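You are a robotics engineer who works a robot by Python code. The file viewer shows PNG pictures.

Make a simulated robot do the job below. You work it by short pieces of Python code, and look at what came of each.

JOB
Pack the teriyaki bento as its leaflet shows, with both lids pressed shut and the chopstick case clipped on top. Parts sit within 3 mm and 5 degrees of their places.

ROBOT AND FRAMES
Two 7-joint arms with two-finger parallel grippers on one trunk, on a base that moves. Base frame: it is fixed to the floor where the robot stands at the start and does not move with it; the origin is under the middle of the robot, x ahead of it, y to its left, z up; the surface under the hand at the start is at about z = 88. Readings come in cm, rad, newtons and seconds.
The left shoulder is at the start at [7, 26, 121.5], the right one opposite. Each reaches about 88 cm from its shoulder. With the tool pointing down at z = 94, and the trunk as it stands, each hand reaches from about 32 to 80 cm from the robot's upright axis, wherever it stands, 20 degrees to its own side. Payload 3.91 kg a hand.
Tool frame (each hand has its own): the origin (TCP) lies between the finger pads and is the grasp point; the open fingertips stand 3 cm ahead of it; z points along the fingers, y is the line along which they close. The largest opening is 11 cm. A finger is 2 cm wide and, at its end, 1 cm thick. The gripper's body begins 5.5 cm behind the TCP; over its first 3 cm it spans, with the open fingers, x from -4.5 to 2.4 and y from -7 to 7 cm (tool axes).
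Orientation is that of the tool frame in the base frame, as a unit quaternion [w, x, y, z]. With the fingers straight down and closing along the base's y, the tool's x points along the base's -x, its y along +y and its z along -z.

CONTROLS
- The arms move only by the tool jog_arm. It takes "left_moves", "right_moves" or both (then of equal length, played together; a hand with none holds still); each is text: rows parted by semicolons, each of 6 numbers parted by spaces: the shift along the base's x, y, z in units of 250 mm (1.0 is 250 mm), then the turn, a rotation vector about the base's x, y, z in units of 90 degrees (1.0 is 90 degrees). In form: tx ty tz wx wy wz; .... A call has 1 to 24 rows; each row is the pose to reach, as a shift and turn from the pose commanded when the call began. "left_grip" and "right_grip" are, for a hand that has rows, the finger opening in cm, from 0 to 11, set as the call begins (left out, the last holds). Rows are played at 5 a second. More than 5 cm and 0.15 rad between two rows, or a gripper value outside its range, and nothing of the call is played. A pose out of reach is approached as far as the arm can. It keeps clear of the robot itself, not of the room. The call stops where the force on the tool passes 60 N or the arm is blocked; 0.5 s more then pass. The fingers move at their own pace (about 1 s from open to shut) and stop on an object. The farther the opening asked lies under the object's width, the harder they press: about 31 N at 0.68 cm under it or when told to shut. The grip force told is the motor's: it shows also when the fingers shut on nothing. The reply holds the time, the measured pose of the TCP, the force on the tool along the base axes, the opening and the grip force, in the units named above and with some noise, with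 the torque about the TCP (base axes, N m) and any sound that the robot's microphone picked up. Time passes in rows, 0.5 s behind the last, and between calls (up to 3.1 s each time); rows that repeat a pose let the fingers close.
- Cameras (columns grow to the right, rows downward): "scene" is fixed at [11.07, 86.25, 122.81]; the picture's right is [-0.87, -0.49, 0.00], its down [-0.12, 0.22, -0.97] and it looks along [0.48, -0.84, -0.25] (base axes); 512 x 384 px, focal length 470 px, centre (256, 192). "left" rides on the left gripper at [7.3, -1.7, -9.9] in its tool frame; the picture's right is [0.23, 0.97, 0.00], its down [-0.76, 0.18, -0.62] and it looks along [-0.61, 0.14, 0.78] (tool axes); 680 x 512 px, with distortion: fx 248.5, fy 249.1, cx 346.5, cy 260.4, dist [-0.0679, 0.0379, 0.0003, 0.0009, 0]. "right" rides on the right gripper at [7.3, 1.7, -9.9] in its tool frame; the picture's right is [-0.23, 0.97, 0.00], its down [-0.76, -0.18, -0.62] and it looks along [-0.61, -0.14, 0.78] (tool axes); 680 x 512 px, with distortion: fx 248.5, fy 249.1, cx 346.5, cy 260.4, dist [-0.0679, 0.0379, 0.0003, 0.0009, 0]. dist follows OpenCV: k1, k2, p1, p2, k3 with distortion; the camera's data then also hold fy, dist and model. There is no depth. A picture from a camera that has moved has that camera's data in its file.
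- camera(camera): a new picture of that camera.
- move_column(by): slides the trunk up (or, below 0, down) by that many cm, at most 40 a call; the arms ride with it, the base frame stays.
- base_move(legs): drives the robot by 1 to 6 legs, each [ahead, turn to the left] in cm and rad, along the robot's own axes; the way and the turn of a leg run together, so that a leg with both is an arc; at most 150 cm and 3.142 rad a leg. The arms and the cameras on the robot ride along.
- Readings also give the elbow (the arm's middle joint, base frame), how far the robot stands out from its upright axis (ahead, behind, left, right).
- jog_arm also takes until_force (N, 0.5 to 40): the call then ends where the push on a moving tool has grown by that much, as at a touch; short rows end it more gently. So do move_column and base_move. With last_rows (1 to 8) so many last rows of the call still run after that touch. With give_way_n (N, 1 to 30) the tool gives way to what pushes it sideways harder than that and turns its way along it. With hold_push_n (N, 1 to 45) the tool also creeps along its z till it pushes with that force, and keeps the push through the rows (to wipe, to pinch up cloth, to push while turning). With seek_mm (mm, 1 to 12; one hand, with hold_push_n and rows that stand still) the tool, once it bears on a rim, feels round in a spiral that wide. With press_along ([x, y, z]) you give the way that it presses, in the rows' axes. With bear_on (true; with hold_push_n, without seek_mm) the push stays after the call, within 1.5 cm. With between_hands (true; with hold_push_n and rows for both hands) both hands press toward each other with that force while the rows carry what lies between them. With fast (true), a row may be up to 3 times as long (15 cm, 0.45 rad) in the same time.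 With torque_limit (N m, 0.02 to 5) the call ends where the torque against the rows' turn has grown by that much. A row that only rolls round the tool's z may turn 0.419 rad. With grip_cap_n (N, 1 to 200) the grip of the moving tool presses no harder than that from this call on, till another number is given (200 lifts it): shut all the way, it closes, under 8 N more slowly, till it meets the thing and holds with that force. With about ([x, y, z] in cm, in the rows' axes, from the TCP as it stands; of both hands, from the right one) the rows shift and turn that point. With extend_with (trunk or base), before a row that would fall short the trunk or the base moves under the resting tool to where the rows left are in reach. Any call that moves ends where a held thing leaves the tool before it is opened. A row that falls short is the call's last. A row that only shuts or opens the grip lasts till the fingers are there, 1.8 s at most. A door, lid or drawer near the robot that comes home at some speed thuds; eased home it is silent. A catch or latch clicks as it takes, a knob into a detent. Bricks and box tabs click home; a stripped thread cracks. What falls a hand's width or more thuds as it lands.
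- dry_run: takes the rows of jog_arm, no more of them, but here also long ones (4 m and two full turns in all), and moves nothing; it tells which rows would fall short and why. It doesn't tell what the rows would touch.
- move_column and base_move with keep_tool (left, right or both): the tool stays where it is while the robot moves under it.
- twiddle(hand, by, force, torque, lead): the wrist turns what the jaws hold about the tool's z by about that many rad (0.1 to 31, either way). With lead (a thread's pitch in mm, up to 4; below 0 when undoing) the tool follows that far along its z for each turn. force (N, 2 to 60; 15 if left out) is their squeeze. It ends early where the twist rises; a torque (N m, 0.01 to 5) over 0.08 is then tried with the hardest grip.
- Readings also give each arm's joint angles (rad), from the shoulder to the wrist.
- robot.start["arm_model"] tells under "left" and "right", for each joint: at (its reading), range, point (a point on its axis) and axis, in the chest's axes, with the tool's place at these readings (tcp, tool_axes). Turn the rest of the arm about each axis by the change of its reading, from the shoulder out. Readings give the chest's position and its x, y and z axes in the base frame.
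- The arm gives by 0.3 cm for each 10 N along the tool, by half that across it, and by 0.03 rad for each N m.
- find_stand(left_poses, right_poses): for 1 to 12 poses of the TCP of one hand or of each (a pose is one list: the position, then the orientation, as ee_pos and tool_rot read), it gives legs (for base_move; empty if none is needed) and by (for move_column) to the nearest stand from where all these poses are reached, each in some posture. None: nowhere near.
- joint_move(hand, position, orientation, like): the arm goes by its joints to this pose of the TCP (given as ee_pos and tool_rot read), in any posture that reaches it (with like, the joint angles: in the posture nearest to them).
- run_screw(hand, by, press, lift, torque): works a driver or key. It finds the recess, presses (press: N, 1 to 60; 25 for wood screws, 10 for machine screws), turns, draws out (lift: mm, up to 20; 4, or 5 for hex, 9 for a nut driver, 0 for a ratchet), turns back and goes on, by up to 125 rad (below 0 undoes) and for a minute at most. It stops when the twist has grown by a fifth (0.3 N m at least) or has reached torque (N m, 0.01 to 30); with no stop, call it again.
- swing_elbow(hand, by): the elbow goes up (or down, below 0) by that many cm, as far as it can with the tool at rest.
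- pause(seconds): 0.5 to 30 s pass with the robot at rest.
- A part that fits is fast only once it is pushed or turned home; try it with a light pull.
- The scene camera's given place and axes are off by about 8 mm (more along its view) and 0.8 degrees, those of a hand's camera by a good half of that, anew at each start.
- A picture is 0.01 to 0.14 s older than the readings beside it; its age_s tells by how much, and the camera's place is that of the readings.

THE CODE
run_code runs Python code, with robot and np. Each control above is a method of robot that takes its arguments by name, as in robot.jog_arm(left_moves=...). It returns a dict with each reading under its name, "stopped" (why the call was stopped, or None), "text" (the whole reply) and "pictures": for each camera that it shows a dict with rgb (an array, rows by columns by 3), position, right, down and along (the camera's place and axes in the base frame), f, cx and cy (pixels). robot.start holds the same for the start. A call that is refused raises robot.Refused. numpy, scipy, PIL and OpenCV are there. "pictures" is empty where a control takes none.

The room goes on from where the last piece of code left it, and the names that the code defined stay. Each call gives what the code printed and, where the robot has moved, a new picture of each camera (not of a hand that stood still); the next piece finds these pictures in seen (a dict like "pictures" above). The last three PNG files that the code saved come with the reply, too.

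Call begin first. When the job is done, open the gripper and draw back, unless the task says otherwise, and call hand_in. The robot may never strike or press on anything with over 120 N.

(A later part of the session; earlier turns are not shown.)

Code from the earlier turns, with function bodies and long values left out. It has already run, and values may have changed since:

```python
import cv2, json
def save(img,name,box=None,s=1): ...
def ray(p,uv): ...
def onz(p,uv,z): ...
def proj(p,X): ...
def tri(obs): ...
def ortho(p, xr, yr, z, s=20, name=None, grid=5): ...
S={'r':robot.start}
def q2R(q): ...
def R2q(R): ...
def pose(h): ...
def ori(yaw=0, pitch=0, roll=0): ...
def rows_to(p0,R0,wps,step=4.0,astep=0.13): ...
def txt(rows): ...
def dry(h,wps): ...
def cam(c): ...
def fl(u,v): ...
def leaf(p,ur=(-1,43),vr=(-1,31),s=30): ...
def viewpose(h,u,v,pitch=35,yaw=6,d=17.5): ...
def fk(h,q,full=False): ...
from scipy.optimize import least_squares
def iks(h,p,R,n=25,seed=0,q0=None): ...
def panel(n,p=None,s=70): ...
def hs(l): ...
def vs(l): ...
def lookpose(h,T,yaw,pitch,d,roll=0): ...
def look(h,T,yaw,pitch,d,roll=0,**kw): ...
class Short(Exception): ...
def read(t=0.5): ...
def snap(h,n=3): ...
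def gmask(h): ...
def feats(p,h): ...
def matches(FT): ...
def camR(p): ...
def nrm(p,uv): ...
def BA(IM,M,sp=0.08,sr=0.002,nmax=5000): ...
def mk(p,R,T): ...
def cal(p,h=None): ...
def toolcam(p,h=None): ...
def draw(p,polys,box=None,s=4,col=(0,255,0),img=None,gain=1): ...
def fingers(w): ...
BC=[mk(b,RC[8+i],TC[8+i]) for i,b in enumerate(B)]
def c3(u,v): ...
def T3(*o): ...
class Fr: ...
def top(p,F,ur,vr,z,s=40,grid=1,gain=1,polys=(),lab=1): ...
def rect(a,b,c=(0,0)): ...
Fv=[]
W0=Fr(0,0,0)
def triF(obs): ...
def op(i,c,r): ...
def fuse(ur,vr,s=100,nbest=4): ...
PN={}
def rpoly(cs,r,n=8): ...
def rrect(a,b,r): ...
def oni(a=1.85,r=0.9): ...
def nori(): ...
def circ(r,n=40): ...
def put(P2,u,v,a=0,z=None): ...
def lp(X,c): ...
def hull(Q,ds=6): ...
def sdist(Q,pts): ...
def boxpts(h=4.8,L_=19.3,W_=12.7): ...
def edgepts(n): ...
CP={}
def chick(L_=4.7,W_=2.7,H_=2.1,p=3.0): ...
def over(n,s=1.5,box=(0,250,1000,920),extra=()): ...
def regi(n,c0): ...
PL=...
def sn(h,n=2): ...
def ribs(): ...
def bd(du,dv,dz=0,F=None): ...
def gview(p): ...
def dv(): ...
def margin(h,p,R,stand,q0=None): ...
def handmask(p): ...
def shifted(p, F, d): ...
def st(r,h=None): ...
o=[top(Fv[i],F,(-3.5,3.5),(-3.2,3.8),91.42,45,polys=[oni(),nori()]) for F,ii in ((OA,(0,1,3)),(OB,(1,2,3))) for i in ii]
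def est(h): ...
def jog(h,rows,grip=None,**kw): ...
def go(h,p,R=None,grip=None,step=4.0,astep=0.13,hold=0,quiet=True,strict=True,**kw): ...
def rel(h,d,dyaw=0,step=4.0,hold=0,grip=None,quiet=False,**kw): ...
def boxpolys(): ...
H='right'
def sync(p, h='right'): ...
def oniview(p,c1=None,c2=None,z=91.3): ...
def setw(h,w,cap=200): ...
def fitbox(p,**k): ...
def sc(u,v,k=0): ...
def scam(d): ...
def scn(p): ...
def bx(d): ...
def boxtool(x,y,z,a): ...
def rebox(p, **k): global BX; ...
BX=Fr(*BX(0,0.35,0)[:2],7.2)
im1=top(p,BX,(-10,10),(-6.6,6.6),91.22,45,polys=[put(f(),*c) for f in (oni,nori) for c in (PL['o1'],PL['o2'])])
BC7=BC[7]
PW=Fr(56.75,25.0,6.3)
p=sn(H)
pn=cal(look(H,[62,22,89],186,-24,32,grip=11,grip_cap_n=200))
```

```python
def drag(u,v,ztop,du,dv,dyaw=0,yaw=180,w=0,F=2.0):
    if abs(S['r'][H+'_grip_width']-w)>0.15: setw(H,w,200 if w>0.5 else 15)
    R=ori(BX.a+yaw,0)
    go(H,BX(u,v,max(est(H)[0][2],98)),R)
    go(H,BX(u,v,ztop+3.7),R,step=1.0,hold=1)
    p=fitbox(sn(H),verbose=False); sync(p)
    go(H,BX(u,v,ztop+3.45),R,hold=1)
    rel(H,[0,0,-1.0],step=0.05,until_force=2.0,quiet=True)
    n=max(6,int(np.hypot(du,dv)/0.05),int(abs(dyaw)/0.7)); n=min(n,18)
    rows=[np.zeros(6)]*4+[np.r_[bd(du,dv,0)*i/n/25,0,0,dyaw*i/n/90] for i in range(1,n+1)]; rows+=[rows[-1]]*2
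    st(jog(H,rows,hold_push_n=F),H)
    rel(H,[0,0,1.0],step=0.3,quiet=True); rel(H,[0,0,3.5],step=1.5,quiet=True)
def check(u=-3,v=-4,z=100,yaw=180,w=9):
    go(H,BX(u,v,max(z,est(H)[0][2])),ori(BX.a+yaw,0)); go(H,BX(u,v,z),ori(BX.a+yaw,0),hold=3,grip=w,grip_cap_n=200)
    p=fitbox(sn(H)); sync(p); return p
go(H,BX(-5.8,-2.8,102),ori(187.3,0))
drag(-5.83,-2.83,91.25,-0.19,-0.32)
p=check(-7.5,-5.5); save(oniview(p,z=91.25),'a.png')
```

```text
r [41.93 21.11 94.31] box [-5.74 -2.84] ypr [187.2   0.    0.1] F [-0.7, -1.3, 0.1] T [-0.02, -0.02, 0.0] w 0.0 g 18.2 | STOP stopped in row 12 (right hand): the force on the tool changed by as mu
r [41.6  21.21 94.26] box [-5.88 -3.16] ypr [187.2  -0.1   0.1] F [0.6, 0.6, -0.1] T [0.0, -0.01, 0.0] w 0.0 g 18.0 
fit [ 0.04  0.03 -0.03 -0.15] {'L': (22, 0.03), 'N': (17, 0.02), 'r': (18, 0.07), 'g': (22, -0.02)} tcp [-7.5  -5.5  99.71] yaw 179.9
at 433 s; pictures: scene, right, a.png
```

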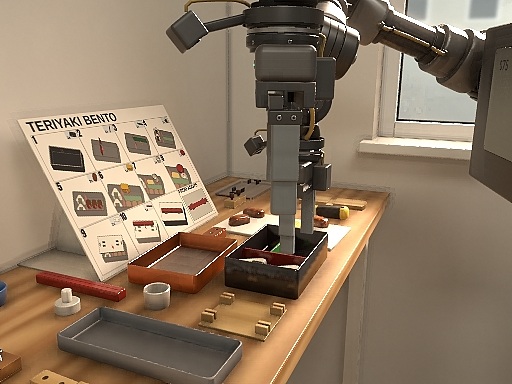

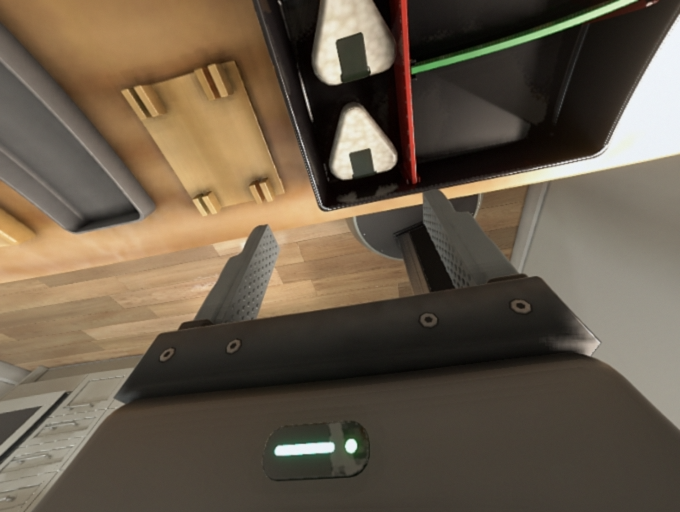

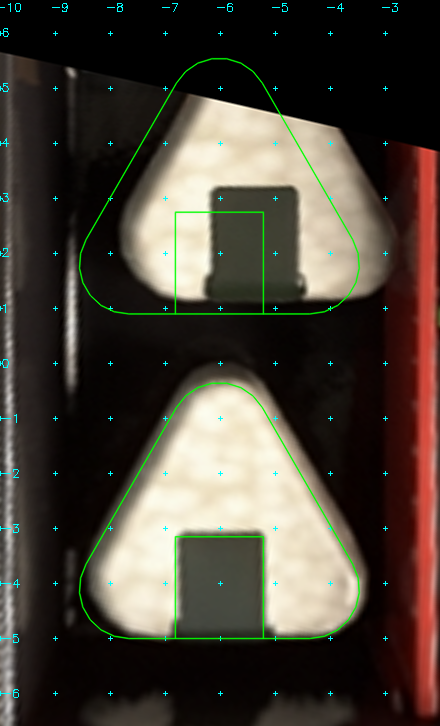

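```python
drag(-5.4,3.1,91.25,-0.66,-0.39)
p=check(-7.5,-3.0); save(oniview(p,z=91.25),'a.png')
```

```text
r [47.86 21.4  94.17] box [-5.27  3.07] ypr [187.2  -0.1   0.1] F [-0.6, -0.3, 0.7] T [-0.04, 0.0, 0.0] w 0.0 g 15.0 | STOP stopped in row 14 (right hand): the force on the tool changed by as mu
r [47.32 22.12 94.25] box [-6.06  2.63] ypr [187.2  -0.2   0.1] F [0.5, 0.1, 1.2] T [0.0, -0.02, 0.0] w 0.0 g 15.0 
fit [-0.06 -0.   -0.03  0.19] {'L': (23, 0.03), 'N': (17, 0.03), 'F': (6, -0.0), 'r': (18, 0.05), 'g': (25, -0.01)} tcp [-7.54 -2.98 99.73] yaw 180.5
at 455 s; pictures: scene, right, a.png
```

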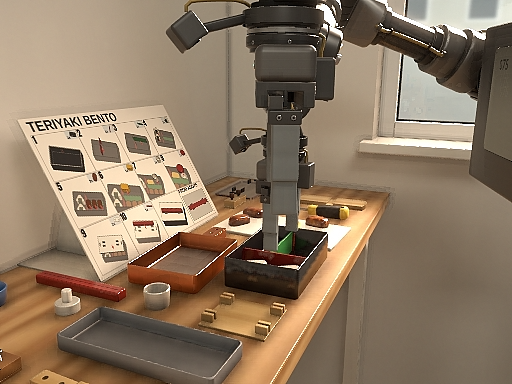

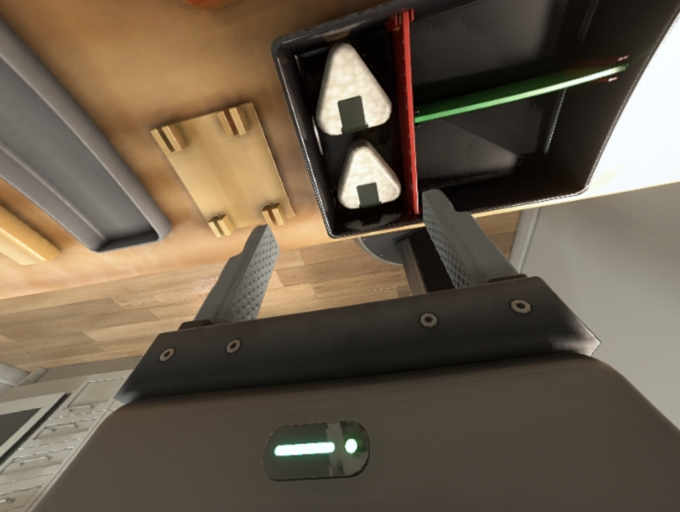

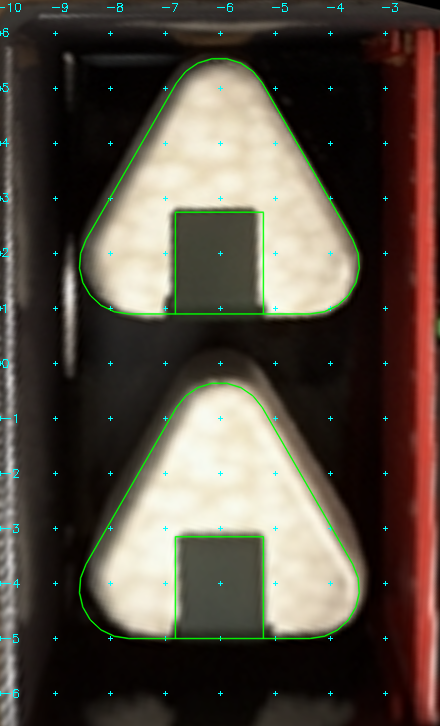

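```python
def chk(L_,W_,H_,p=3.0,q=3.0):
    th,ph=np.meshgrid(np.linspace(0,2*np.pi,40,endpoint=False),np.linspace(-np.pi/2,np.pi/2,15)); f=lambda t,e:np.sign(t)*abs(t)**(2/e)
    return np.c_[(W_/2*f(np.cos(ph),q)*f(np.cos(th),p)).ravel(),(L_/2*f(np.cos(ph),q)*f(np.sin(th),p)).ravel(),(H_/2*f(np.sin(ph),q)+H_/2).ravel()]
def sil(p,X0,kind,r=3.6):
    im=p['rgb'].astype(np.float32); s=4
    c=proj(p,[X0])[0]; rad=int(r*249/np.linalg.norm(X0-p['position'])*1.5)
    x0,y0=max(0,int(c[0])-rad),max(0,int(c[1])-rad); x1,y1=min(680,int(c[0])+rad),min(512,int(c[1])+rad)
    if x1-x0<10 or y1-y0<10: return None
    a=cv2.resize(im[y0:y1,x0:x1],None,fx=s,fy=s,interpolation=cv2.INTER_CUBIC)
    m=((a[...,2]<0.55*a[...,0])|(a.mean(2)<70)) if kind=='chick' else (a[...,2]<0.68*a[...,1])
    n,lab=cv2.connectedComponents(cv2.morphologyEx(m.astype(np.uint8),cv2.MORPH_OPEN,np.ones((5,5))))
    ci=((c-[x0,y0])*s).astype(int)
    if not(0<=ci[1]<lab.shape[0] and 0<=ci[0]<lab.shape[1]): return None
    k=np.bincount(lab[max(0,ci[1]-20):ci[1]+20,max(0,ci[0]-20):ci[0]+20].ravel(),minlength=2)[1:].argmax()+1
    if (lab==k).sum()<100: return None
    Q=np.argwhere(lab==k)[:,::-1].astype(float); Q=(hull(Q,40)+.5)/s-.5+[x0,y0]
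    hm=handmask(p)
    if hm[Q[:,1].astype(int).clip(0,511),Q[:,0].astype(int).clip(0,679)].min()==0 or Q.min()<1: return None
    return Q
C0={'A':[64.5,-1.6,70],'B':[64.6,-8.0,0],'C':[49.0,-9.3,-2]}
obs={k:[(p,sil(p,np.array([v[0],v[1],89.7]),'chick')) for p in Fv] for k,v in C0.items()}
obs={k:[o for o in v if o[1] is not None] for k,v in obs.items()}; print({k:len(v) for k,v in obs.items()})
def f(x):
    r=[]
    for i,k in enumerate('ABC'):
        M_=chk(*x[9:14])+[0,0,88.55]; X=Fr(*x[3*i:3*i+3])(M_)
        for p,Q in obs[k]: r+=list(sdist(proj(p,X),Q))
    return np.array(r)
s=least_squares(f,np.r_[C0['A'],C0['B'],C0['C'],4.7,2.7,2.1,3,3],loss='cauchy',f_scale=1); print(s.x,np.median(abs(s.fun)))
CH={k:Fr(*s.x[3*i:3*i+3]) for i,k in enumerate('ABC')}; CD=s.x[9:14]
EG=Fr(50.96,-1.15,24)
o=[draw(Fv[i],[],None,1) for i in (2,4)]
for im,i in zip(o,(2,4)):
    for k in 'ABC': cv2.polylines(im,[(hull(proj(Fv[i],CH[k](chk(*CD)+[0,0,88.55])),60)*16).astype(np.int32)],True,(0,255,0),1,cv2.LINE_AA,4)
e=[top(Fv[i],EG,(-3,3),(-2.5,2.5),91.12,50,polys=[rrect(4.5,3.2,0.9)]) for i in (1,2,4,5)]
save(vs([cv2.resize(hs([a[0:260,180:480] for a in o]),None,fx=2,fy=2,interpolation=cv2.INTER_CUBIC),hs(e)]),'a.png')
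```

```text
{'A': 4, 'B': 4, 'C': 5}
code70:3: RuntimeWarning: divide by zero encountered in power
  th,ph=np.meshgrid(np.linspace(0,2*np.pi,40,endpoint=False),np.linspace(-np.pi/2,np.pi/2,15)); f=lambda t,e:np.sign(t)*abs(t)**(2/e)
code70:3: RuntimeWarning: invalid value encountered in multiply
  th,ph=np.meshgrid(np.linspace(0,2*np.pi,40,endpoint=False),np.linspace(-np.pi/2,np.pi/2,15)); f=lambda t,e:np.sign(t)*abs(t)**(2/e)
Traceback (most recent call last):
  File "code70", line 30, in <module>
    s=least_squares(f,np.r_[C0['A'],C0['B'],C0['C'],4.7,2.7,2.1,3,3],loss='cauchy',f_scale=1); print(s.x,np.median(abs(s.fun)))
  File "code70", line 28, in f
    for p,Q in obs[k]: r+=list(sdist(proj(p,X),Q))
                               ~~~~~^^^^^^^^^^^^^
  File "code28", line 24, in sdist
    eq=ConvexHull(Q).equations; return (pts@eq[:,:2].T+eq[:,2]).max(1)
       ~~~~~~~~~~^^^
ValueError: Points cannot contain NaN
at 455 s; pictures: none, as the robot has not moved
```

```python
x0=np.r_[C0['A'],C0['B'],C0['C'],4.7,2.7,2.1,3,3]; dl=np.r_[[1,1,15]*3,0.7,0.5,0.7,1,1]
s=least_squares(f,x0,bounds=(x0-dl,x0+dl+np.r_[np.zeros(12),3,3]),loss='soft_l1',f_scale=1,x_scale=dl); print(s.x,np.median(abs(s.fun)))
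CH={k:Fr(*s.x[3*i:3*i+3]) for i,k in enumerate('ABC')}; CD=s.x[9:14]
EG=Fr(50.96,-1.15,24)
o=[draw(Fv[i],[],None,2) for i in (2,4)]
for im,i in zip(o,(2,4)):
    for k in 'ABC': cv2.polylines(im,[((hull(proj(Fv[i],CH[k](chk(*CD)+[0,0,88.55])),60)*2+.5)*16).astype(np.int32)],True,(0,255,0),1,cv2.LINE_AA,4)
e=[top(Fv[i],EG,(-3,3),(-2.5,2.5),91.12,50,polys=[rrect(4.5,3.2,0.9)]) for i in (1,2,4,5)]
save(vs([hs([o[0][0:520,200:800],o[1][0:520,360:960]]),hs(e)]),'a.png')
```

```text
[64.594 -1.28  69.765 64.732 -8.071  5.258 48.713 -9.348 -6.952  4.992  2.822  1.909  3.557  3.409] 0.669936990403343
at 455 s; pictures: a.png
```

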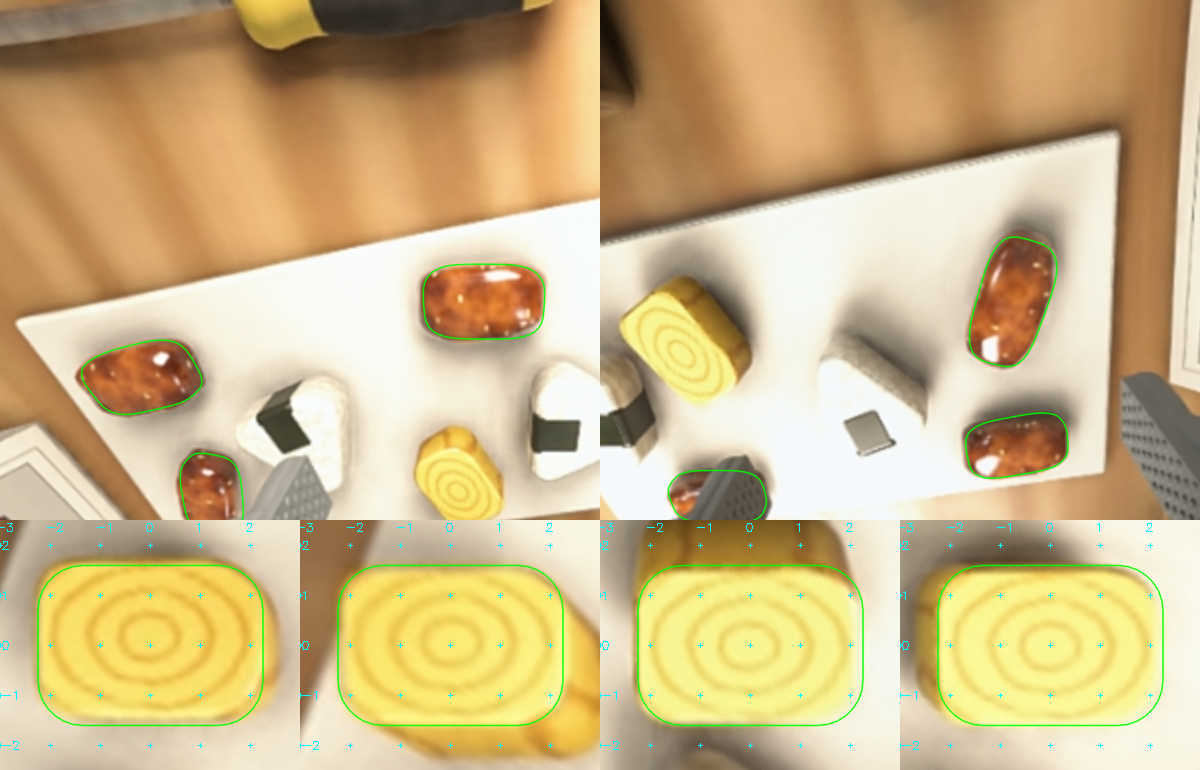

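```python
def chview(p,cs,z=89.35,ur=(-3.5,10.2),vr=(-6.8,1.5),s=60,F=None,gain=1.3):
    F=F or BX; im=top(p,F,ur,vr,z,s,gain=gain)
    for c in cs:
        M_=chk(*CD); X=F(np.c_[put(M_[:,:2],c[0],c[1],c[2] if len(c)>2 else 0),M_[:,2]+z-CD[2]/2])
        Q=F.inv(onz(p,hull(proj(p,X),60),z)); q=np.c_[(Q[:,0]-ur[0])*s,(vr[1]-Q[:,1])*s]
        cv2.polylines(im,[(q*16).astype(np.int32)],True,(0,255,0),1,cv2.LINE_AA,4)
    return im
def pickchick(F):
    R=ori(F.a+180,0)
    go(H,F(0,0,101),R,grip=4.4,grip_cap_n=200)
    go(H,F(0,0,95),R,hold=1)
    p=sn(H); im=chview(p,[(0,0)],89.5,(-3.5,3.5),(-4,4.3),F=F)
    assert abs(S['r'][H+'_grip_width']-4.4)<0.15
    go(H,F(0,0,92.05),R,step=0.6,until_force=4)
    assert not S['r']['stopped']
    rel(H,[0,0,0],grip=0,hold=9,grip_cap_n=5)
    rel(H,[0,0,7],step=1.2)
    return im
def overbox(u,v,z=97.2,yaw=180):
    go(H,BX(u,v,99.5),ori(BX.a+yaw,0),step=2.5,astep=0.1)
    go(H,BX(u,v,z),ori(BX.a+yaw,0),step=1,hold=1)
    p=fitbox(sn(H)); sync(p); return p,BX.inv(p['tp'])
im=pickchick(CH['A'])
p,t=overbox(5.3,-2.62)
save(hs([im,chview(p,[(t[0],t[1])],t[2]-2.55,(1,10))]),'a.png')
```

```text
r [64.68 -1.2  92.16] box [19.29 16.88] ypr [249.6   0.1  -0.1] F [0.5, 1.2, 1.0] T [0.02, -0.01, 0.01] w 2.9 g 4.0 
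r [64.63 -1.26 99.11] box [19.34 16.82] ypr [249.6   0.1  -0.1] F [0.4, 0.3, -0.2] T [0.01, 0.02, -0.01] w 2.9 g 3.9 
fit [ 0.02 -0.03 -0.01 -0.04] {'L': (22, 0.27), 'R': (19, -0.0), 'N': (8, 0.06), 'F': (25, -0.0), 'r': (22, -0.02), 'g': (26, -0.03)} tcp [ 5.32 -2.51 97.12] yaw 179.8
at 471 s; pictures: scene, right, a.png
```

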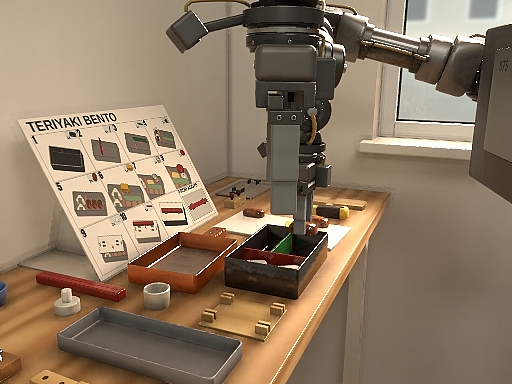

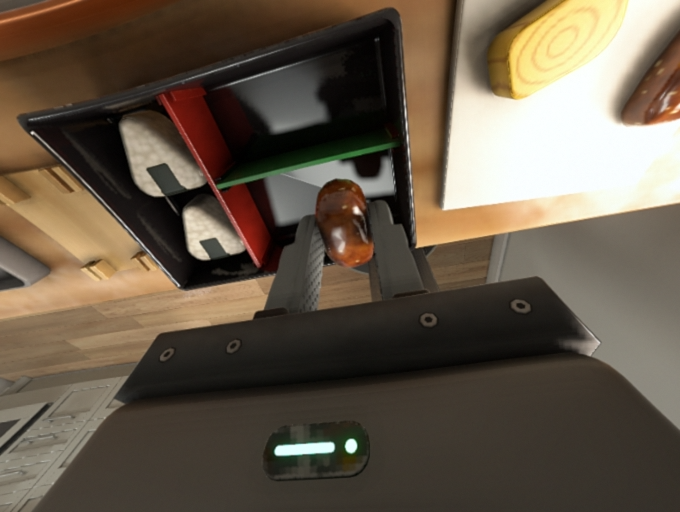

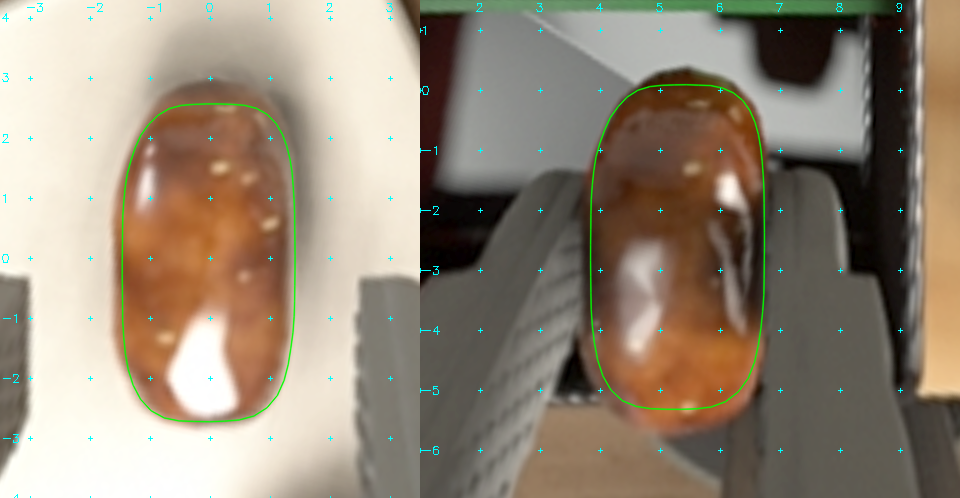

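```python
def comps(n,cond,minA=2500):
    im=PN[n].astype(float); m=cv2.morphologyEx(cond(im).astype(np.uint8),cv2.MORPH_OPEN,np.ones((5,5)))
    cs=[c[:,0].astype(float) for c in cv2.findContours(m,cv2.RETR_EXTERNAL,cv2.CHAIN_APPROX_NONE)[0] if cv2.contourArea(c)>minA and c[:,0,1].min()>400]
    return sorted(cs,key=lambda c:c[:,0].mean())
c5=comps(5,lambda im:(im[...,0]-im[...,2]>28)&(im[...,0]<135)&(im[...,1]<85)); print(len(c5))
c5=[c[~((c[:,1]>c[:,1].min()+85)&(np.abs(c[:,0]-ax)<38))] for c,ax in zip(c5,(498,616,733))]
cs={n:comps(n,lambda im:(im[...,0]-im[...,2]>33)&(im[...,0]-im[...,1]<45)&(im[...,0]-im[...,1]>10)&(im[...,0]<195)&(im[...,1]-im[...,2]>14)&(np.arange(im.shape[0])[:,None]>660)) for n in (6,7)}
for n in cs:
    out=[]
    for c in cs[n]:
        e=lp([(-9,-6.0,0),(9,-6.0,0)],CP[n]); yl=e[0,1]+(c[:,0]-e[0,0])*(e[1,1]-e[0,1])/(e[1,0]-e[0,0])
        out.append(c[(c[:,1]<yl-16)&(c[:,1]<890)])
    cs[n]=out; print(n,len(out))
def f(x,ZF=-4.65):
    M_=chk(*x[:5]); r=[]
    for i in range(3):
        o=np.array([x[5]+(i-1)*x[7],x[6],ZF])
        r+=list(sdist(lp(M_+o+[0,0,x[8]],CP[5]),c5[i][::3])-x[9])
        for n in cs: r+=list(sdist(lp(M_+o,CP[n]),cs[n][i][::3]))
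    return np.r_[r,x[9]*2]
x0=np.array([5.3,3.0,2.1,2.8,2.8,3.55,-2.65,3.6,3,0]); dl=np.array([.6,.4,.6,.8,.8,.5,.6,.3,2,3])
for Hh in (None,2.2,2.0):
    lo,hi=x0-dl,x0+dl+np.r_[0,0,0,2,2,np.zeros(5)]; xx=x0.copy()
    if Hh: xx[2]=Hh; lo[2]=Hh-.01; hi[2]=Hh+.01
    s=least_squares(f,xx,bounds=(lo,hi),loss='soft_l1',x_scale=dl); print(s.x,np.median(abs(s.fun)))
```

```text
3
6 3
7 4
[ 5.181  2.84   2.7    3.057  2.191  3.654 -3.008  3.624  5.     0.198] 0.8780425535597893
[ 5.162  2.825  2.21   3.081  2.633  3.588 -2.827  3.624  5.     0.188] 0.9305850077649183
[ 5.156  2.819  2.01   3.091  2.886  3.561 -2.753  3.624  5.     0.183] 0.9600362897017433
at 471 s; pictures: none, as the robot has not moved
```

```python
def setdown(u,v,zexp,wopen,yaw=180):
    R=ori(BX.a+yaw,0)
    go(H,BX(u,v,zexp+2.4),R,step=0.4,until_force=3)
    assert not S['r']['stopped']
    p=fitbox(sn(H),verbose=False); sync(p); print('tcp',BX.inv(p['tp']))
    go(H,BX(u,v,zexp+2.2),R,hold=1)
    rel(H,[0,0,-2.7],step=0.12,until_force=2.5)
    assert abs(pose(H)[0][2]-zexp)<0.45
    rel(H,[0,0,0],grip=wopen,hold=6)
    assert abs(S['r'][H+'_grip_width']-wopen)<0.07
    rel(H,[0,0,0.9],step=0.1,hold=3)
    assert S['r'][H+'_contact_force'][2]>-1.8
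    rel(H,[0,0,4.3],step=0.6,quiet=True)
setdown(5.3,-2.72,91.85,3.6)
p=check(3.5,-7,99.5,w=9)
CD=np.array([5.35,2.98,2.1,2.8,2.8])
save(chview(p,[(5.3,-2.72)],89.4),'a.png')
```

```text
tcp [ 5.263 -2.76  94.252]
r [43.43 10.19 91.7 ] box [ 5.28 -2.75] ypr [187.8   0.4   0.1] F [0.8, 0.3, 0.5] T [0.01, -0.01, 0.0] w 2.88 g 3.8 | STOP stopped in row 22 (right hand): the force on the tool changed by as mu
r [43.44 10.21 91.68] box [ 5.26 -2.74] ypr [187.8   0.4   0.1] F [0.9, -0.1, 0.1] T [-0.01, 0.03, 0.0] w 3.59 g 0.0 
r [43.51  9.97 92.66] box [ 5.51 -2.7 ] ypr [187.8   0.4   0.1] F [-0.1, -0.6, 0.2] T [0.02, 0.0, 0.0] w 3.59 g 0.0 
fit [-0.02 -0.   -0.02 -0.03] {'L': (22, 0.2), 'R': (15, -0.01), 'N': (26, 0.02), 'r': (20, -0.02), 'g': (26, 0.03)} tcp [ 3.51 -7.09 99.53] yaw 179.8
at 488 s; pictures: scene, right, a.png
```

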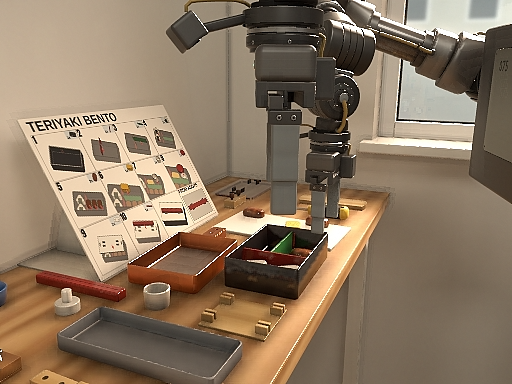

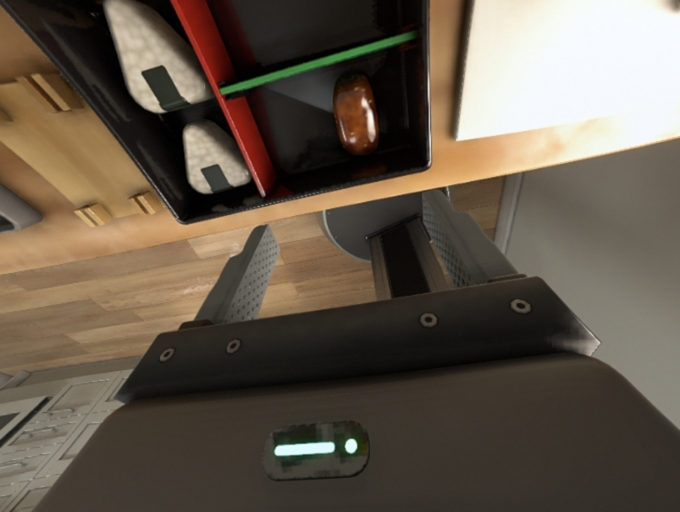

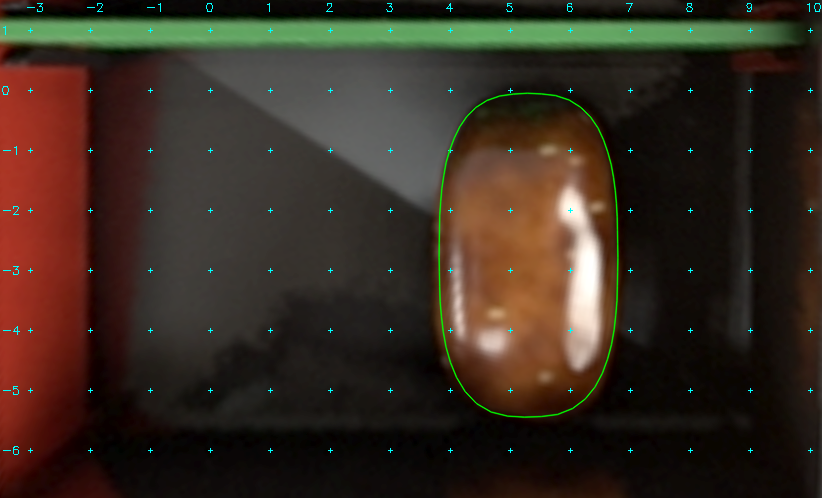

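```python
drag(5.28,-2.72,90.35,2.5,0,yaw=90)
p=check(5.5,-7,99.5,w=9)
save(chview(p,[(7.78,-2.72)],89.35),'a.png')
```

```text
r [43.31 10.26 93.57] box [ 5.2  -2.86] ypr [97.2 -0.2 -0.3] F [0.5, -0.9, 0.5] T [-0.02, 0.03, -0.01] w 0.0 g 16.7 | STOP stopped in row 10 (right hand): the force on the tool changed by as mu
r [43.69  7.78 93.53] box [ 7.71 -2.8 ] ypr [97.2 -0.2 -0.3] F [0.5, 0.2, 2.2] T [0.03, -0.04, 0.02] w 0.0 g 16.1 
fit [-0.04  0.01 -0.01 -0.06] {'L': (19, 0.22), 'R': (16, -0.02), 'N': (26, 0.02), 'r': (21, -0.03), 'g': (26, 0.03)} tcp [ 5.53 -7.   99.39] yaw 179.8
at 513 s; pictures: scene, right, a.png
```

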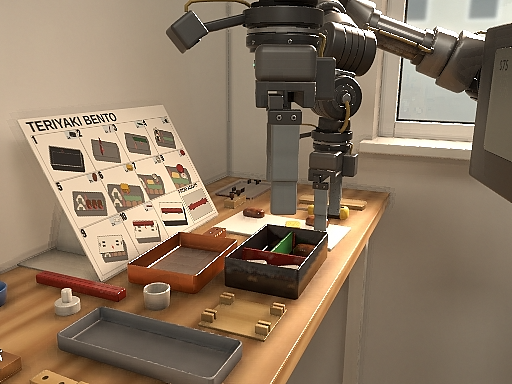

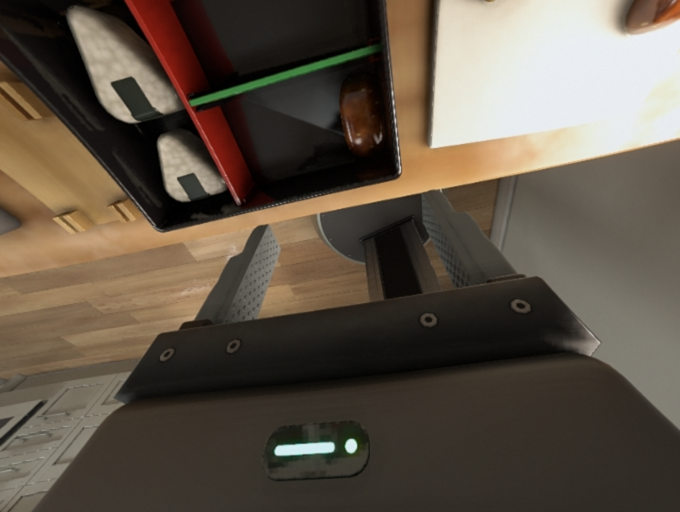

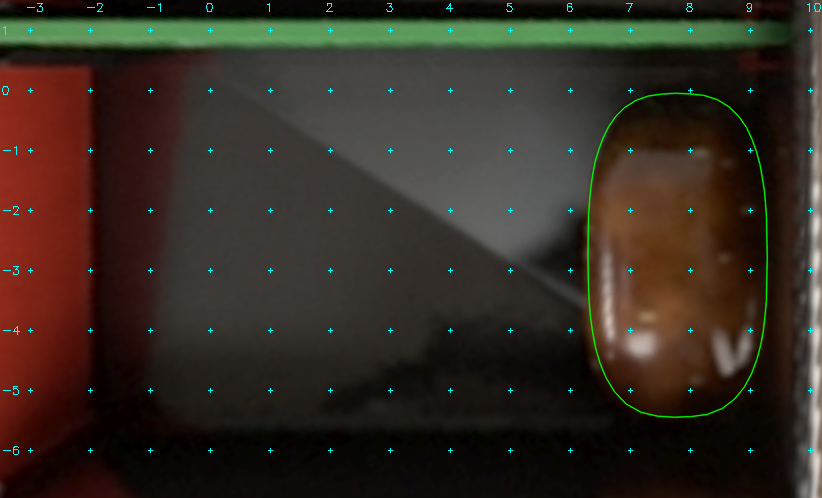

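```python
CD=np.array([5.35,2.98,2.25,2.8,2.8])
im=pickchick(CH['B'])
p,t=overbox(1.6,-2.75)
save(hs([im,chview(p,[(t[0],t[1])],t[2]-2.4,(-3,6))]),'a.png')
```

```text
r [64.73 -7.93 91.98] box [25.97 16.07] ypr [185.3   0.2  -0.1] F [0.8, -0.3, -0.1] T [0.02, -0.01, 0.0] w 2.88 g 6.6 
r [64.57 -8.06 99.15] box [26.08 15.89] ypr [185.3   0.2  -0.1] F [-0.1, -0.7, 0.3] T [-0.04, -0.01, 0.01] w 2.88 g 6.7 
fit [-0.01 -0.06 -0.02 -0.05] {'L': (23, 0.18), 'R': (22, -0.0), 'N': (6, 0.08), 'F': (18, -0.0), 'r': (14, -0.05), 'g': (26, -0.01)} tcp [ 1.6  -2.72 97.14] yaw 179.8
at 529 s; pictures: scene, right, a.png
```

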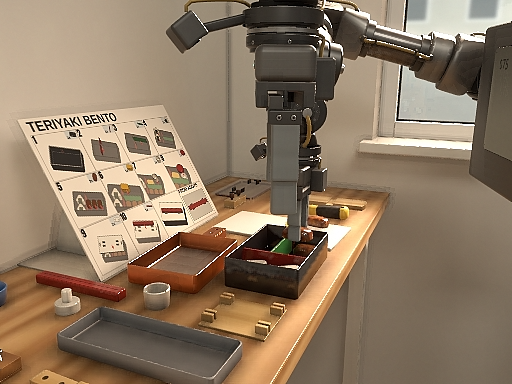

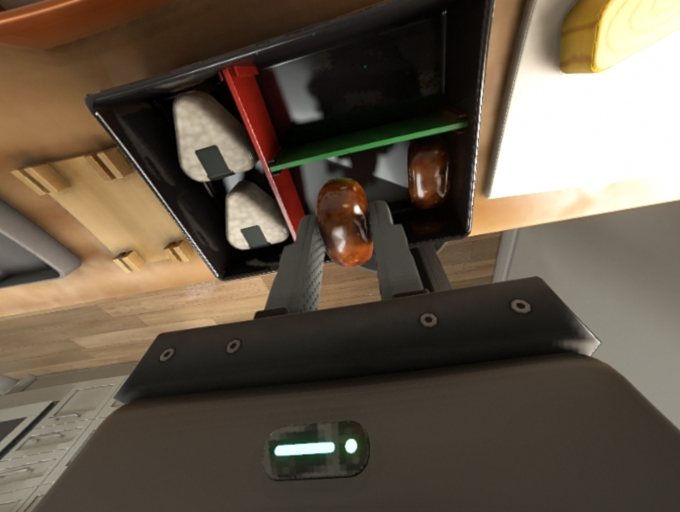

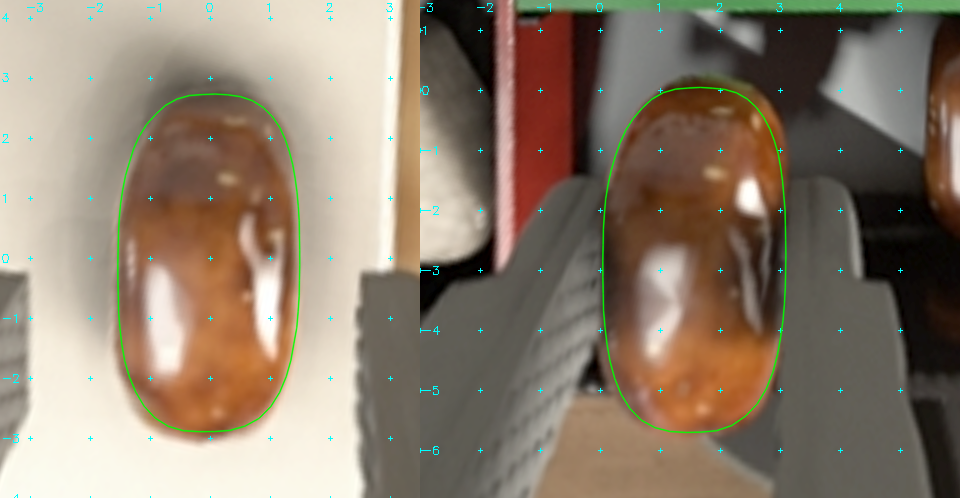

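```python
setdown(1.6,-2.78,91.75,3.6)
drag(1.6,-2.75,90.55,-2.42,0,yaw=90)
p=check(1.8,-7,99.5,w=9)
save(chview(p,[(-0.82,-2.75),(7.78,-2.72)],89.42,gain=1.8),'a.png')
```

```text
tcp [ 1.512 -2.846 94.111]
r [43.03 13.91 91.67] box [ 1.54 -2.67] ypr [187.1   0.2  -0.1] F [-0.1, -0.2, 0.5] T [-0.04, 0.03, 0.0] w 2.88 g 6.2 | STOP stopped in row 21 (right hand): the force on the tool changed by as mu
r [43.04 13.93 91.66] box [ 1.52 -2.66] ypr [187.1   0.2  -0.1] F [-0.3, -0.1, -0.3] T [0.01, -0.02, 0.0] w 3.55 g 0.0 
r [42.99 13.95 92.61] box [ 1.5  -2.71] ypr [187.1   0.1  -0.1] F [-0.1, -0.1, -0.4] T [-0.02, 0.0, -0.01] w 3.55 g 0.1 
r [42.78 13.85 93.68] box [ 1.57 -2.93] ypr [97.7 -0.2  0. ] F [-0.3, 0.7, 0.9] T [0.01, -0.02, 0.0] w 0.0 g 9.7 | STOP stopped in row 13 (right hand): the force on the tool changed by as mu
r [42.41 16.42 93.62] box [-1.03 -2.97] ypr [97.7 -0.2  0. ] F [-0.2, -0.1, 0.4] T [-0.03, -0.02, -0.01] w 0.0 g 9.8 
fit [ 0.01 -0.06 -0.01 -0.02] {'L': (22, 0.16), 'R': (14, -0.0), 'N': (26, 0.0), 'r': (20, -0.05), 'g': (26, 0.0)} tcp [ 1.86 -6.98 99.29] yaw 179.5
at 567 s; pictures: scene, right, a.png
```

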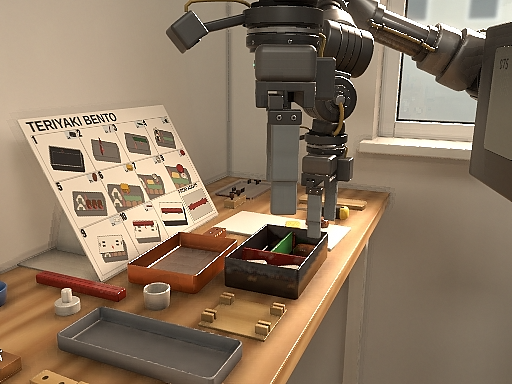

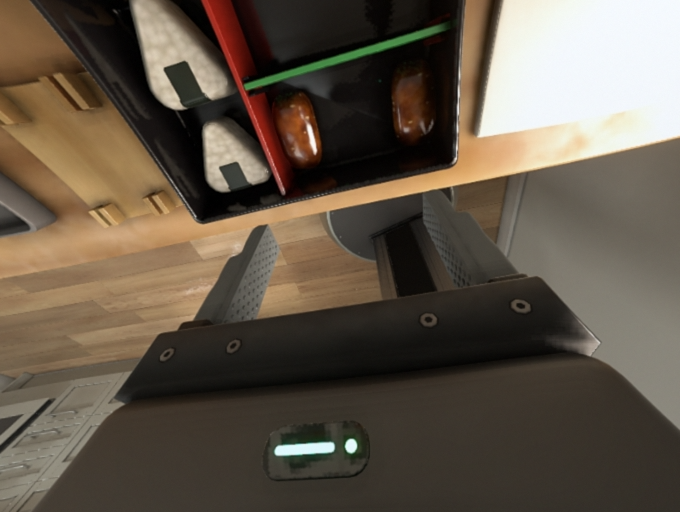

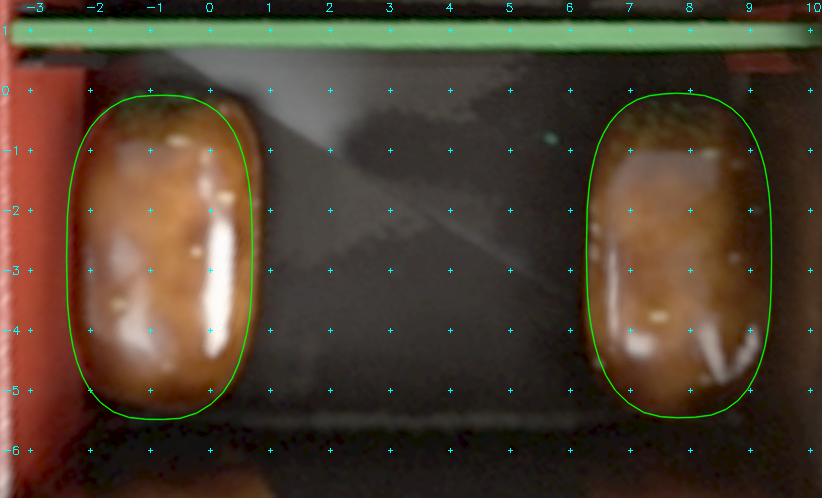

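```python
im=pickchick(CH['C'])
p,t=overbox(3.55,-2.75)
save(hs([im,chview(p,[(t[0],t[1])],t[2]-2.4,(-1,8))]),'a.png')
```

```text
r [48.71 -9.28 92.08] box [25.27  0.01] ypr [172.8  -0.    0. ] F [0.5, -0.1, 0.3] T [0.03, -0.01, 0.03] w 2.97 g 4.5 
r [48.73 -9.17 99.1 ] box [25.16  0.04] ypr [172.8  -0.    0. ] F [-0.2, 0.8, -0.6] T [0.01, 0.0, 0.0] w 2.97 g 5.4 
fit [ 0.04  0.06 -0.01 -0.16] {'L': (23, 0.17), 'R': (23, -0.0), 'N': (7, 0.05), 'F': (21, -0.0), 'r': (20, -0.05), 'g': (26, -0.0)} tcp [ 3.46 -2.68 97.13] yaw 180.1
at 584 s; pictures: scene, right, a.png
```

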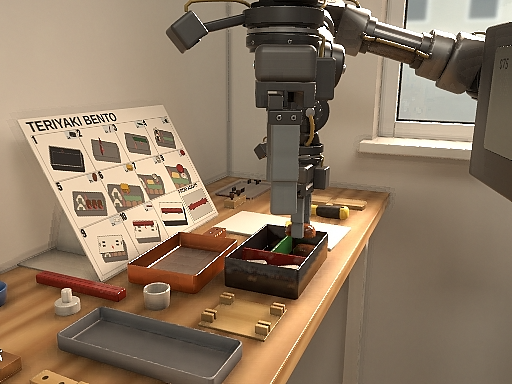

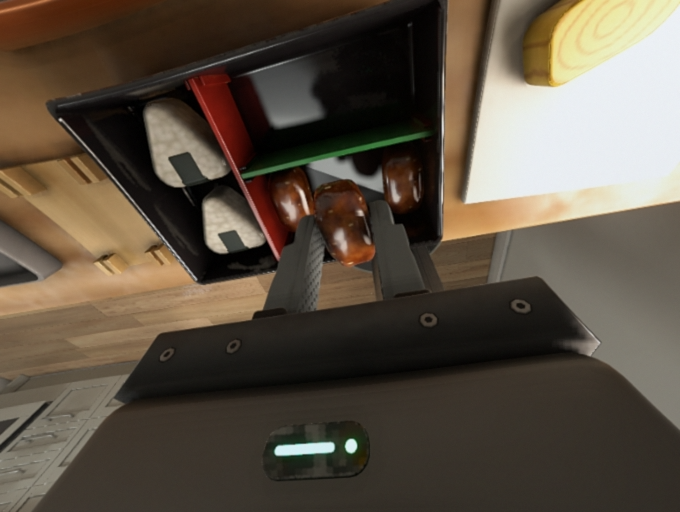

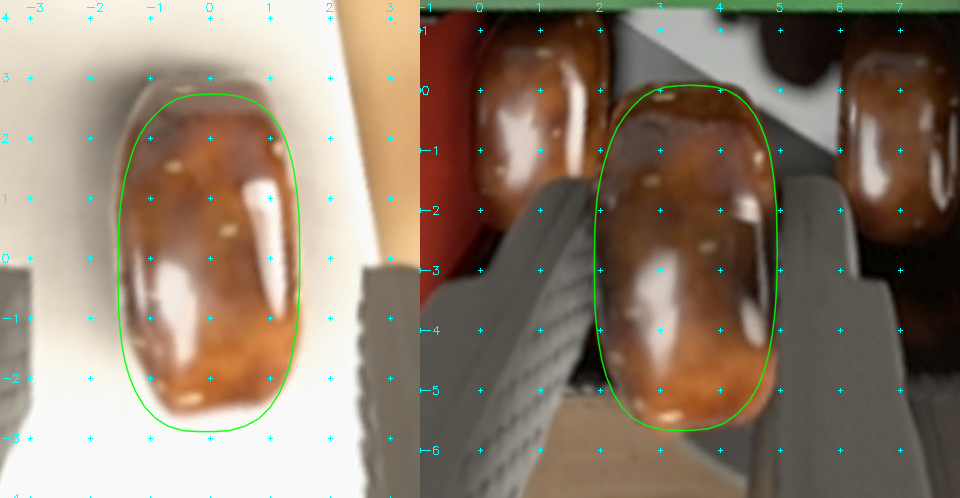

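```python
setdown(3.55,-2.78,91.75,3.27)
p=check(1.8,-8,99,w=9); pc1=p
save(chview(p,[(-0.02,-2.78),(3.58,-2.78),(7.2,-2.78)],89.42,gain=1.8),'a.png')
```

```text
tcp [ 3.481 -2.921 94.085]
r [43.16 11.82 91.73] box [ 3.63 -2.81] ypr [187.6   0.2  -0. ] F [0.3, 0.2, 0.0] T [-0.02, -0.03, -0.03] w 2.96 g 5.1 | STOP stopped in row 22 (right hand): the force on the tool changed by as mu
r [43.17 11.86 91.72] box [ 3.59 -2.79] ypr [187.6   0.2  -0. ] F [-0.3, 1.5, 0.6] T [0.04, -0.02, 0.0] w 3.26 g 0.0 
r [43.14 11.76 92.78] box [ 3.69 -2.84] ypr [187.6   0.2  -0. ] F [-0.3, -0.4, 0.2] T [0.01, 0.0, 0.0] w 3.27 g 0.1 
fit [-0.09 -0.02 -0.01 -0.05] {'L': (20, 0.13), 'R': (12, 0.0), 'N': (26, 0.0), 'r': (17, -0.05), 'g': (19, 0.0)} tcp [ 1.66 -7.95 98.83] yaw 179.6
at 601 s; pictures: scene, right, a.png
```

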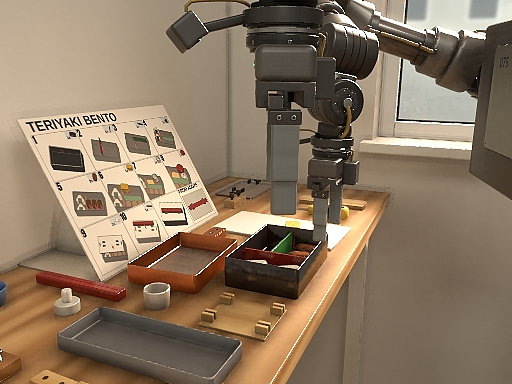

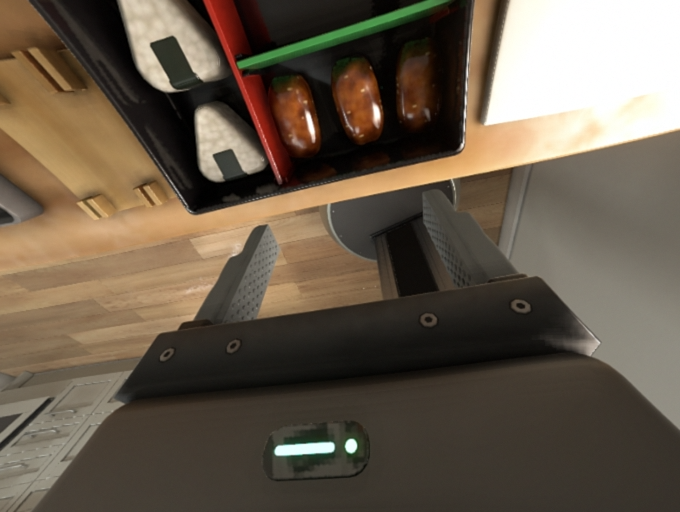

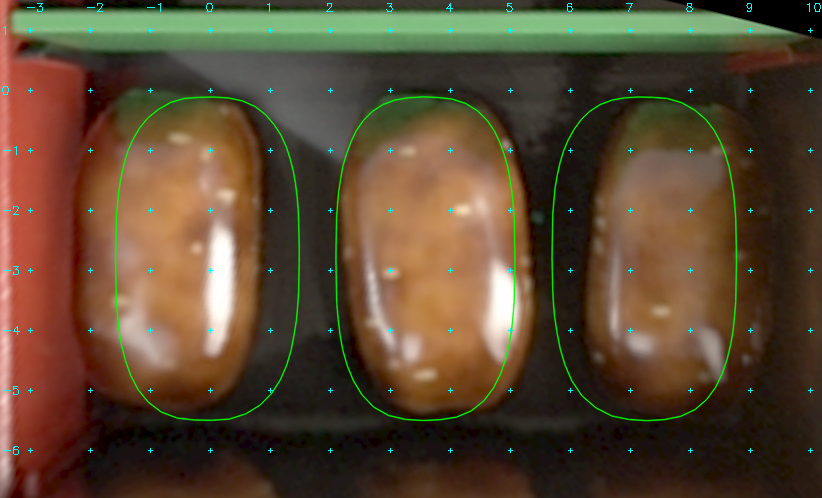

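```python
print([(np.round(c.mean(0)),len(c)) for c in cs[7]])
cs[7]=[c for c in cs[7] if len(c)>100 and c[:,0].mean()>110]; print(len(cs[7]))
def f(x,ZF=-4.7):
    M_=chk(*x[:5]); r=[]
    for i in range(3):
        o=np.array([x[5]+(i-1)*x[7],x[6],ZF])
        r+=list(sdist(lp(M_+o+[0,0,x[8]],CP[5]),c5[i][::3])-x[9])
        for n in cs: r+=list(sdist(lp(M_+o,CP[n]),cs[n][i][::3]))
    return np.r_[r,x[9]*2]
x0=np.array([5.3,3.0,2.25,2.8,2.8,3.55,-2.65,3.6,5,0]); dl=np.array([.6,.4,.01,.8,.8,.5,.6,.3,3,3])
s=least_squares(f,x0,bounds=(x0-dl,x0+dl+np.r_[0,0,0,2,2,np.zeros(5)]),loss='soft_l1',x_scale=dl); print(s.x,np.median(abs(s.fun))); xs=s.x
ZF=-4.7
M_=chk(*xs[:5]); o=[]
for n,dz,bx_ in ((5,xs[8],(400,450,850,800)),(7,0,(80,570,600,920))):
    im=PN[n].copy()
    for i in range(3): cv2.polylines(im,[(hull(lp(M_+[xs[5]+(i-1)*xs[7],xs[6],ZF+dz],CP[n]))*16).astype(np.int32)],True,(0,60,255),1,cv2.LINE_AA,4)
    o.append(im[bx_[1]:bx_[3],bx_[0]:bx_[2]])
save(hs(o),'a.png',None,1.3)
```

```text
[(array([199., 728.]), 262), (array([344., 769.]), 262), (array([486., 810.]), 262), (array([1069.,  822.]), 280)]
4
[ 5.185  2.831  2.26   3.079  2.624  3.586 -2.83   3.625  5.035 -0.166] 0.9017607973884225
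at 601 s; pictures: a.png
```

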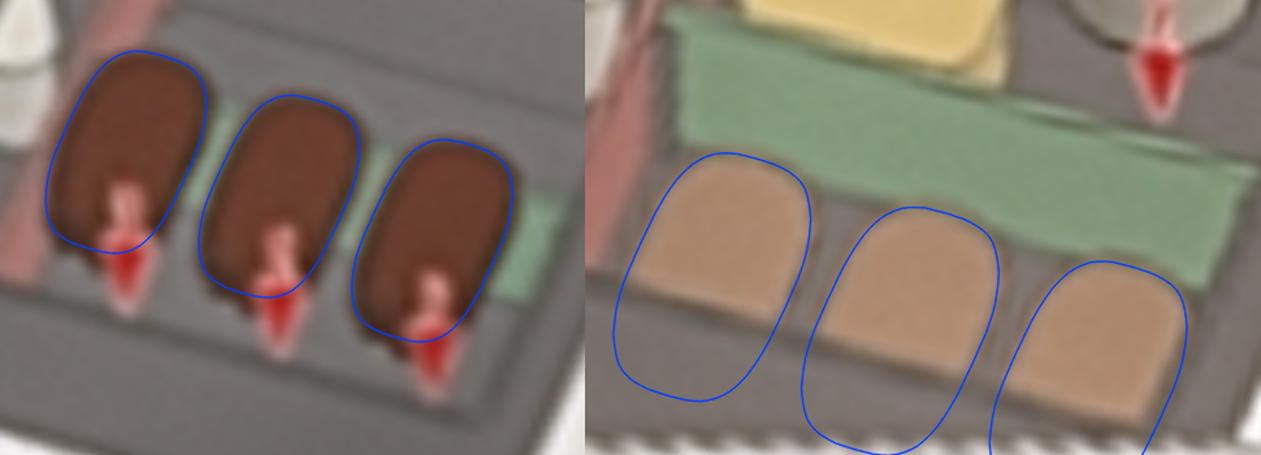

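```python
PL.update(c1=(-0.07,-2.76),c2=(3.55,-2.76),c3=(7.17,-2.76),egg=(0.79,3.49),cup=(6.26,3.49))
drag(3.75,-2.7,90.55,-0.2,-0.06,dyaw=-4,yaw=90)
drag(-0.68,-2.66,90.55,0.61,-0.1,dyaw=2,yaw=90)
drag(7.75,-2.72,90.55,-0.58,-0.04,dyaw=3,yaw=90)
p=check(1.8,-8,99,w=9); p2=check(-3.5,-1,99,yaw=90,w=9)
save(vs([chview(q,[PL[k] for k in('c1','c2','c3')],89.42,gain=1.9) for q in (p,p2)]),'a.png')
```

```text
r [43.23 11.57 93.54] box [ 3.89 -2.77] ypr [97.2 -0.1  0.2] F [-0.4, -0.4, 0.6] T [-0.04, 0.02, 0.01] w 0.01 g 14.1 | STOP stopped in row 14 (right hand): the force on the tool changed by as mu
r [43.11 11.72 93.62] box [ 3.72 -2.87] ypr [93.5 -0.2 -0.2] F [0.2, -0.6, 3.1] T [-0.05, 0.04, 0.04] w 0.01 g 14.3 
r [42.65 16.04 93.65] box [-0.62 -2.78] ypr [97.4  0.2  0.2] F [-0.5, 0.5, 0.7] T [0.0, -0.01, -0.01] w 0.01 g 14.2 | STOP stopped in row 12 (right hand): the force on the tool changed by as mu
r [42.59 15.44 93.53] box [-0.03 -2.91] ypr [99.5 -0.2 -0.3] F [0.9, -0.4, 3.0] T [0.02, -0.03, 0.04] w 0.01 g 14.2 
r [43.51  7.64 93.71] box [ 7.82 -2.99] ypr [97.1 -0.2 -0.2] F [-0.1, 0.6, 0.5] T [0.02, 0.03, 0.0] w 0.01 g 14.0 | STOP stopped in row 11 (right hand): the force on the tool changed by as mu
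r [43.49  8.3  93.58] box [ 7.16 -2.93] ypr [100.3   0.1  -0.2] F [0.4, 0.2, 4.4] T [0.02, -0.05, -0.02] w 0.01 g 14.3 
fit [-0.07  0.04 -0.03 -0.05] {'L': (20, 0.2), 'R': (12, 0.0), 'N': (26, 0.03), 'r': (17, -0.03), 'g': (19, 0.02)} tcp [ 1.76 -7.93 98.92] yaw 179.8
fit [ 0.    0.06 -0.04 -0.04] {'L': (23, 0.03), 'N': (13, 0.01), 'F': (15, 0.02), 'r': (22, -0.12), 'g': (22, -0.0)} tcp [-3.48 -0.97 98.87] yaw 90.1
at 655 s; pictures: scene, right, a.png
```

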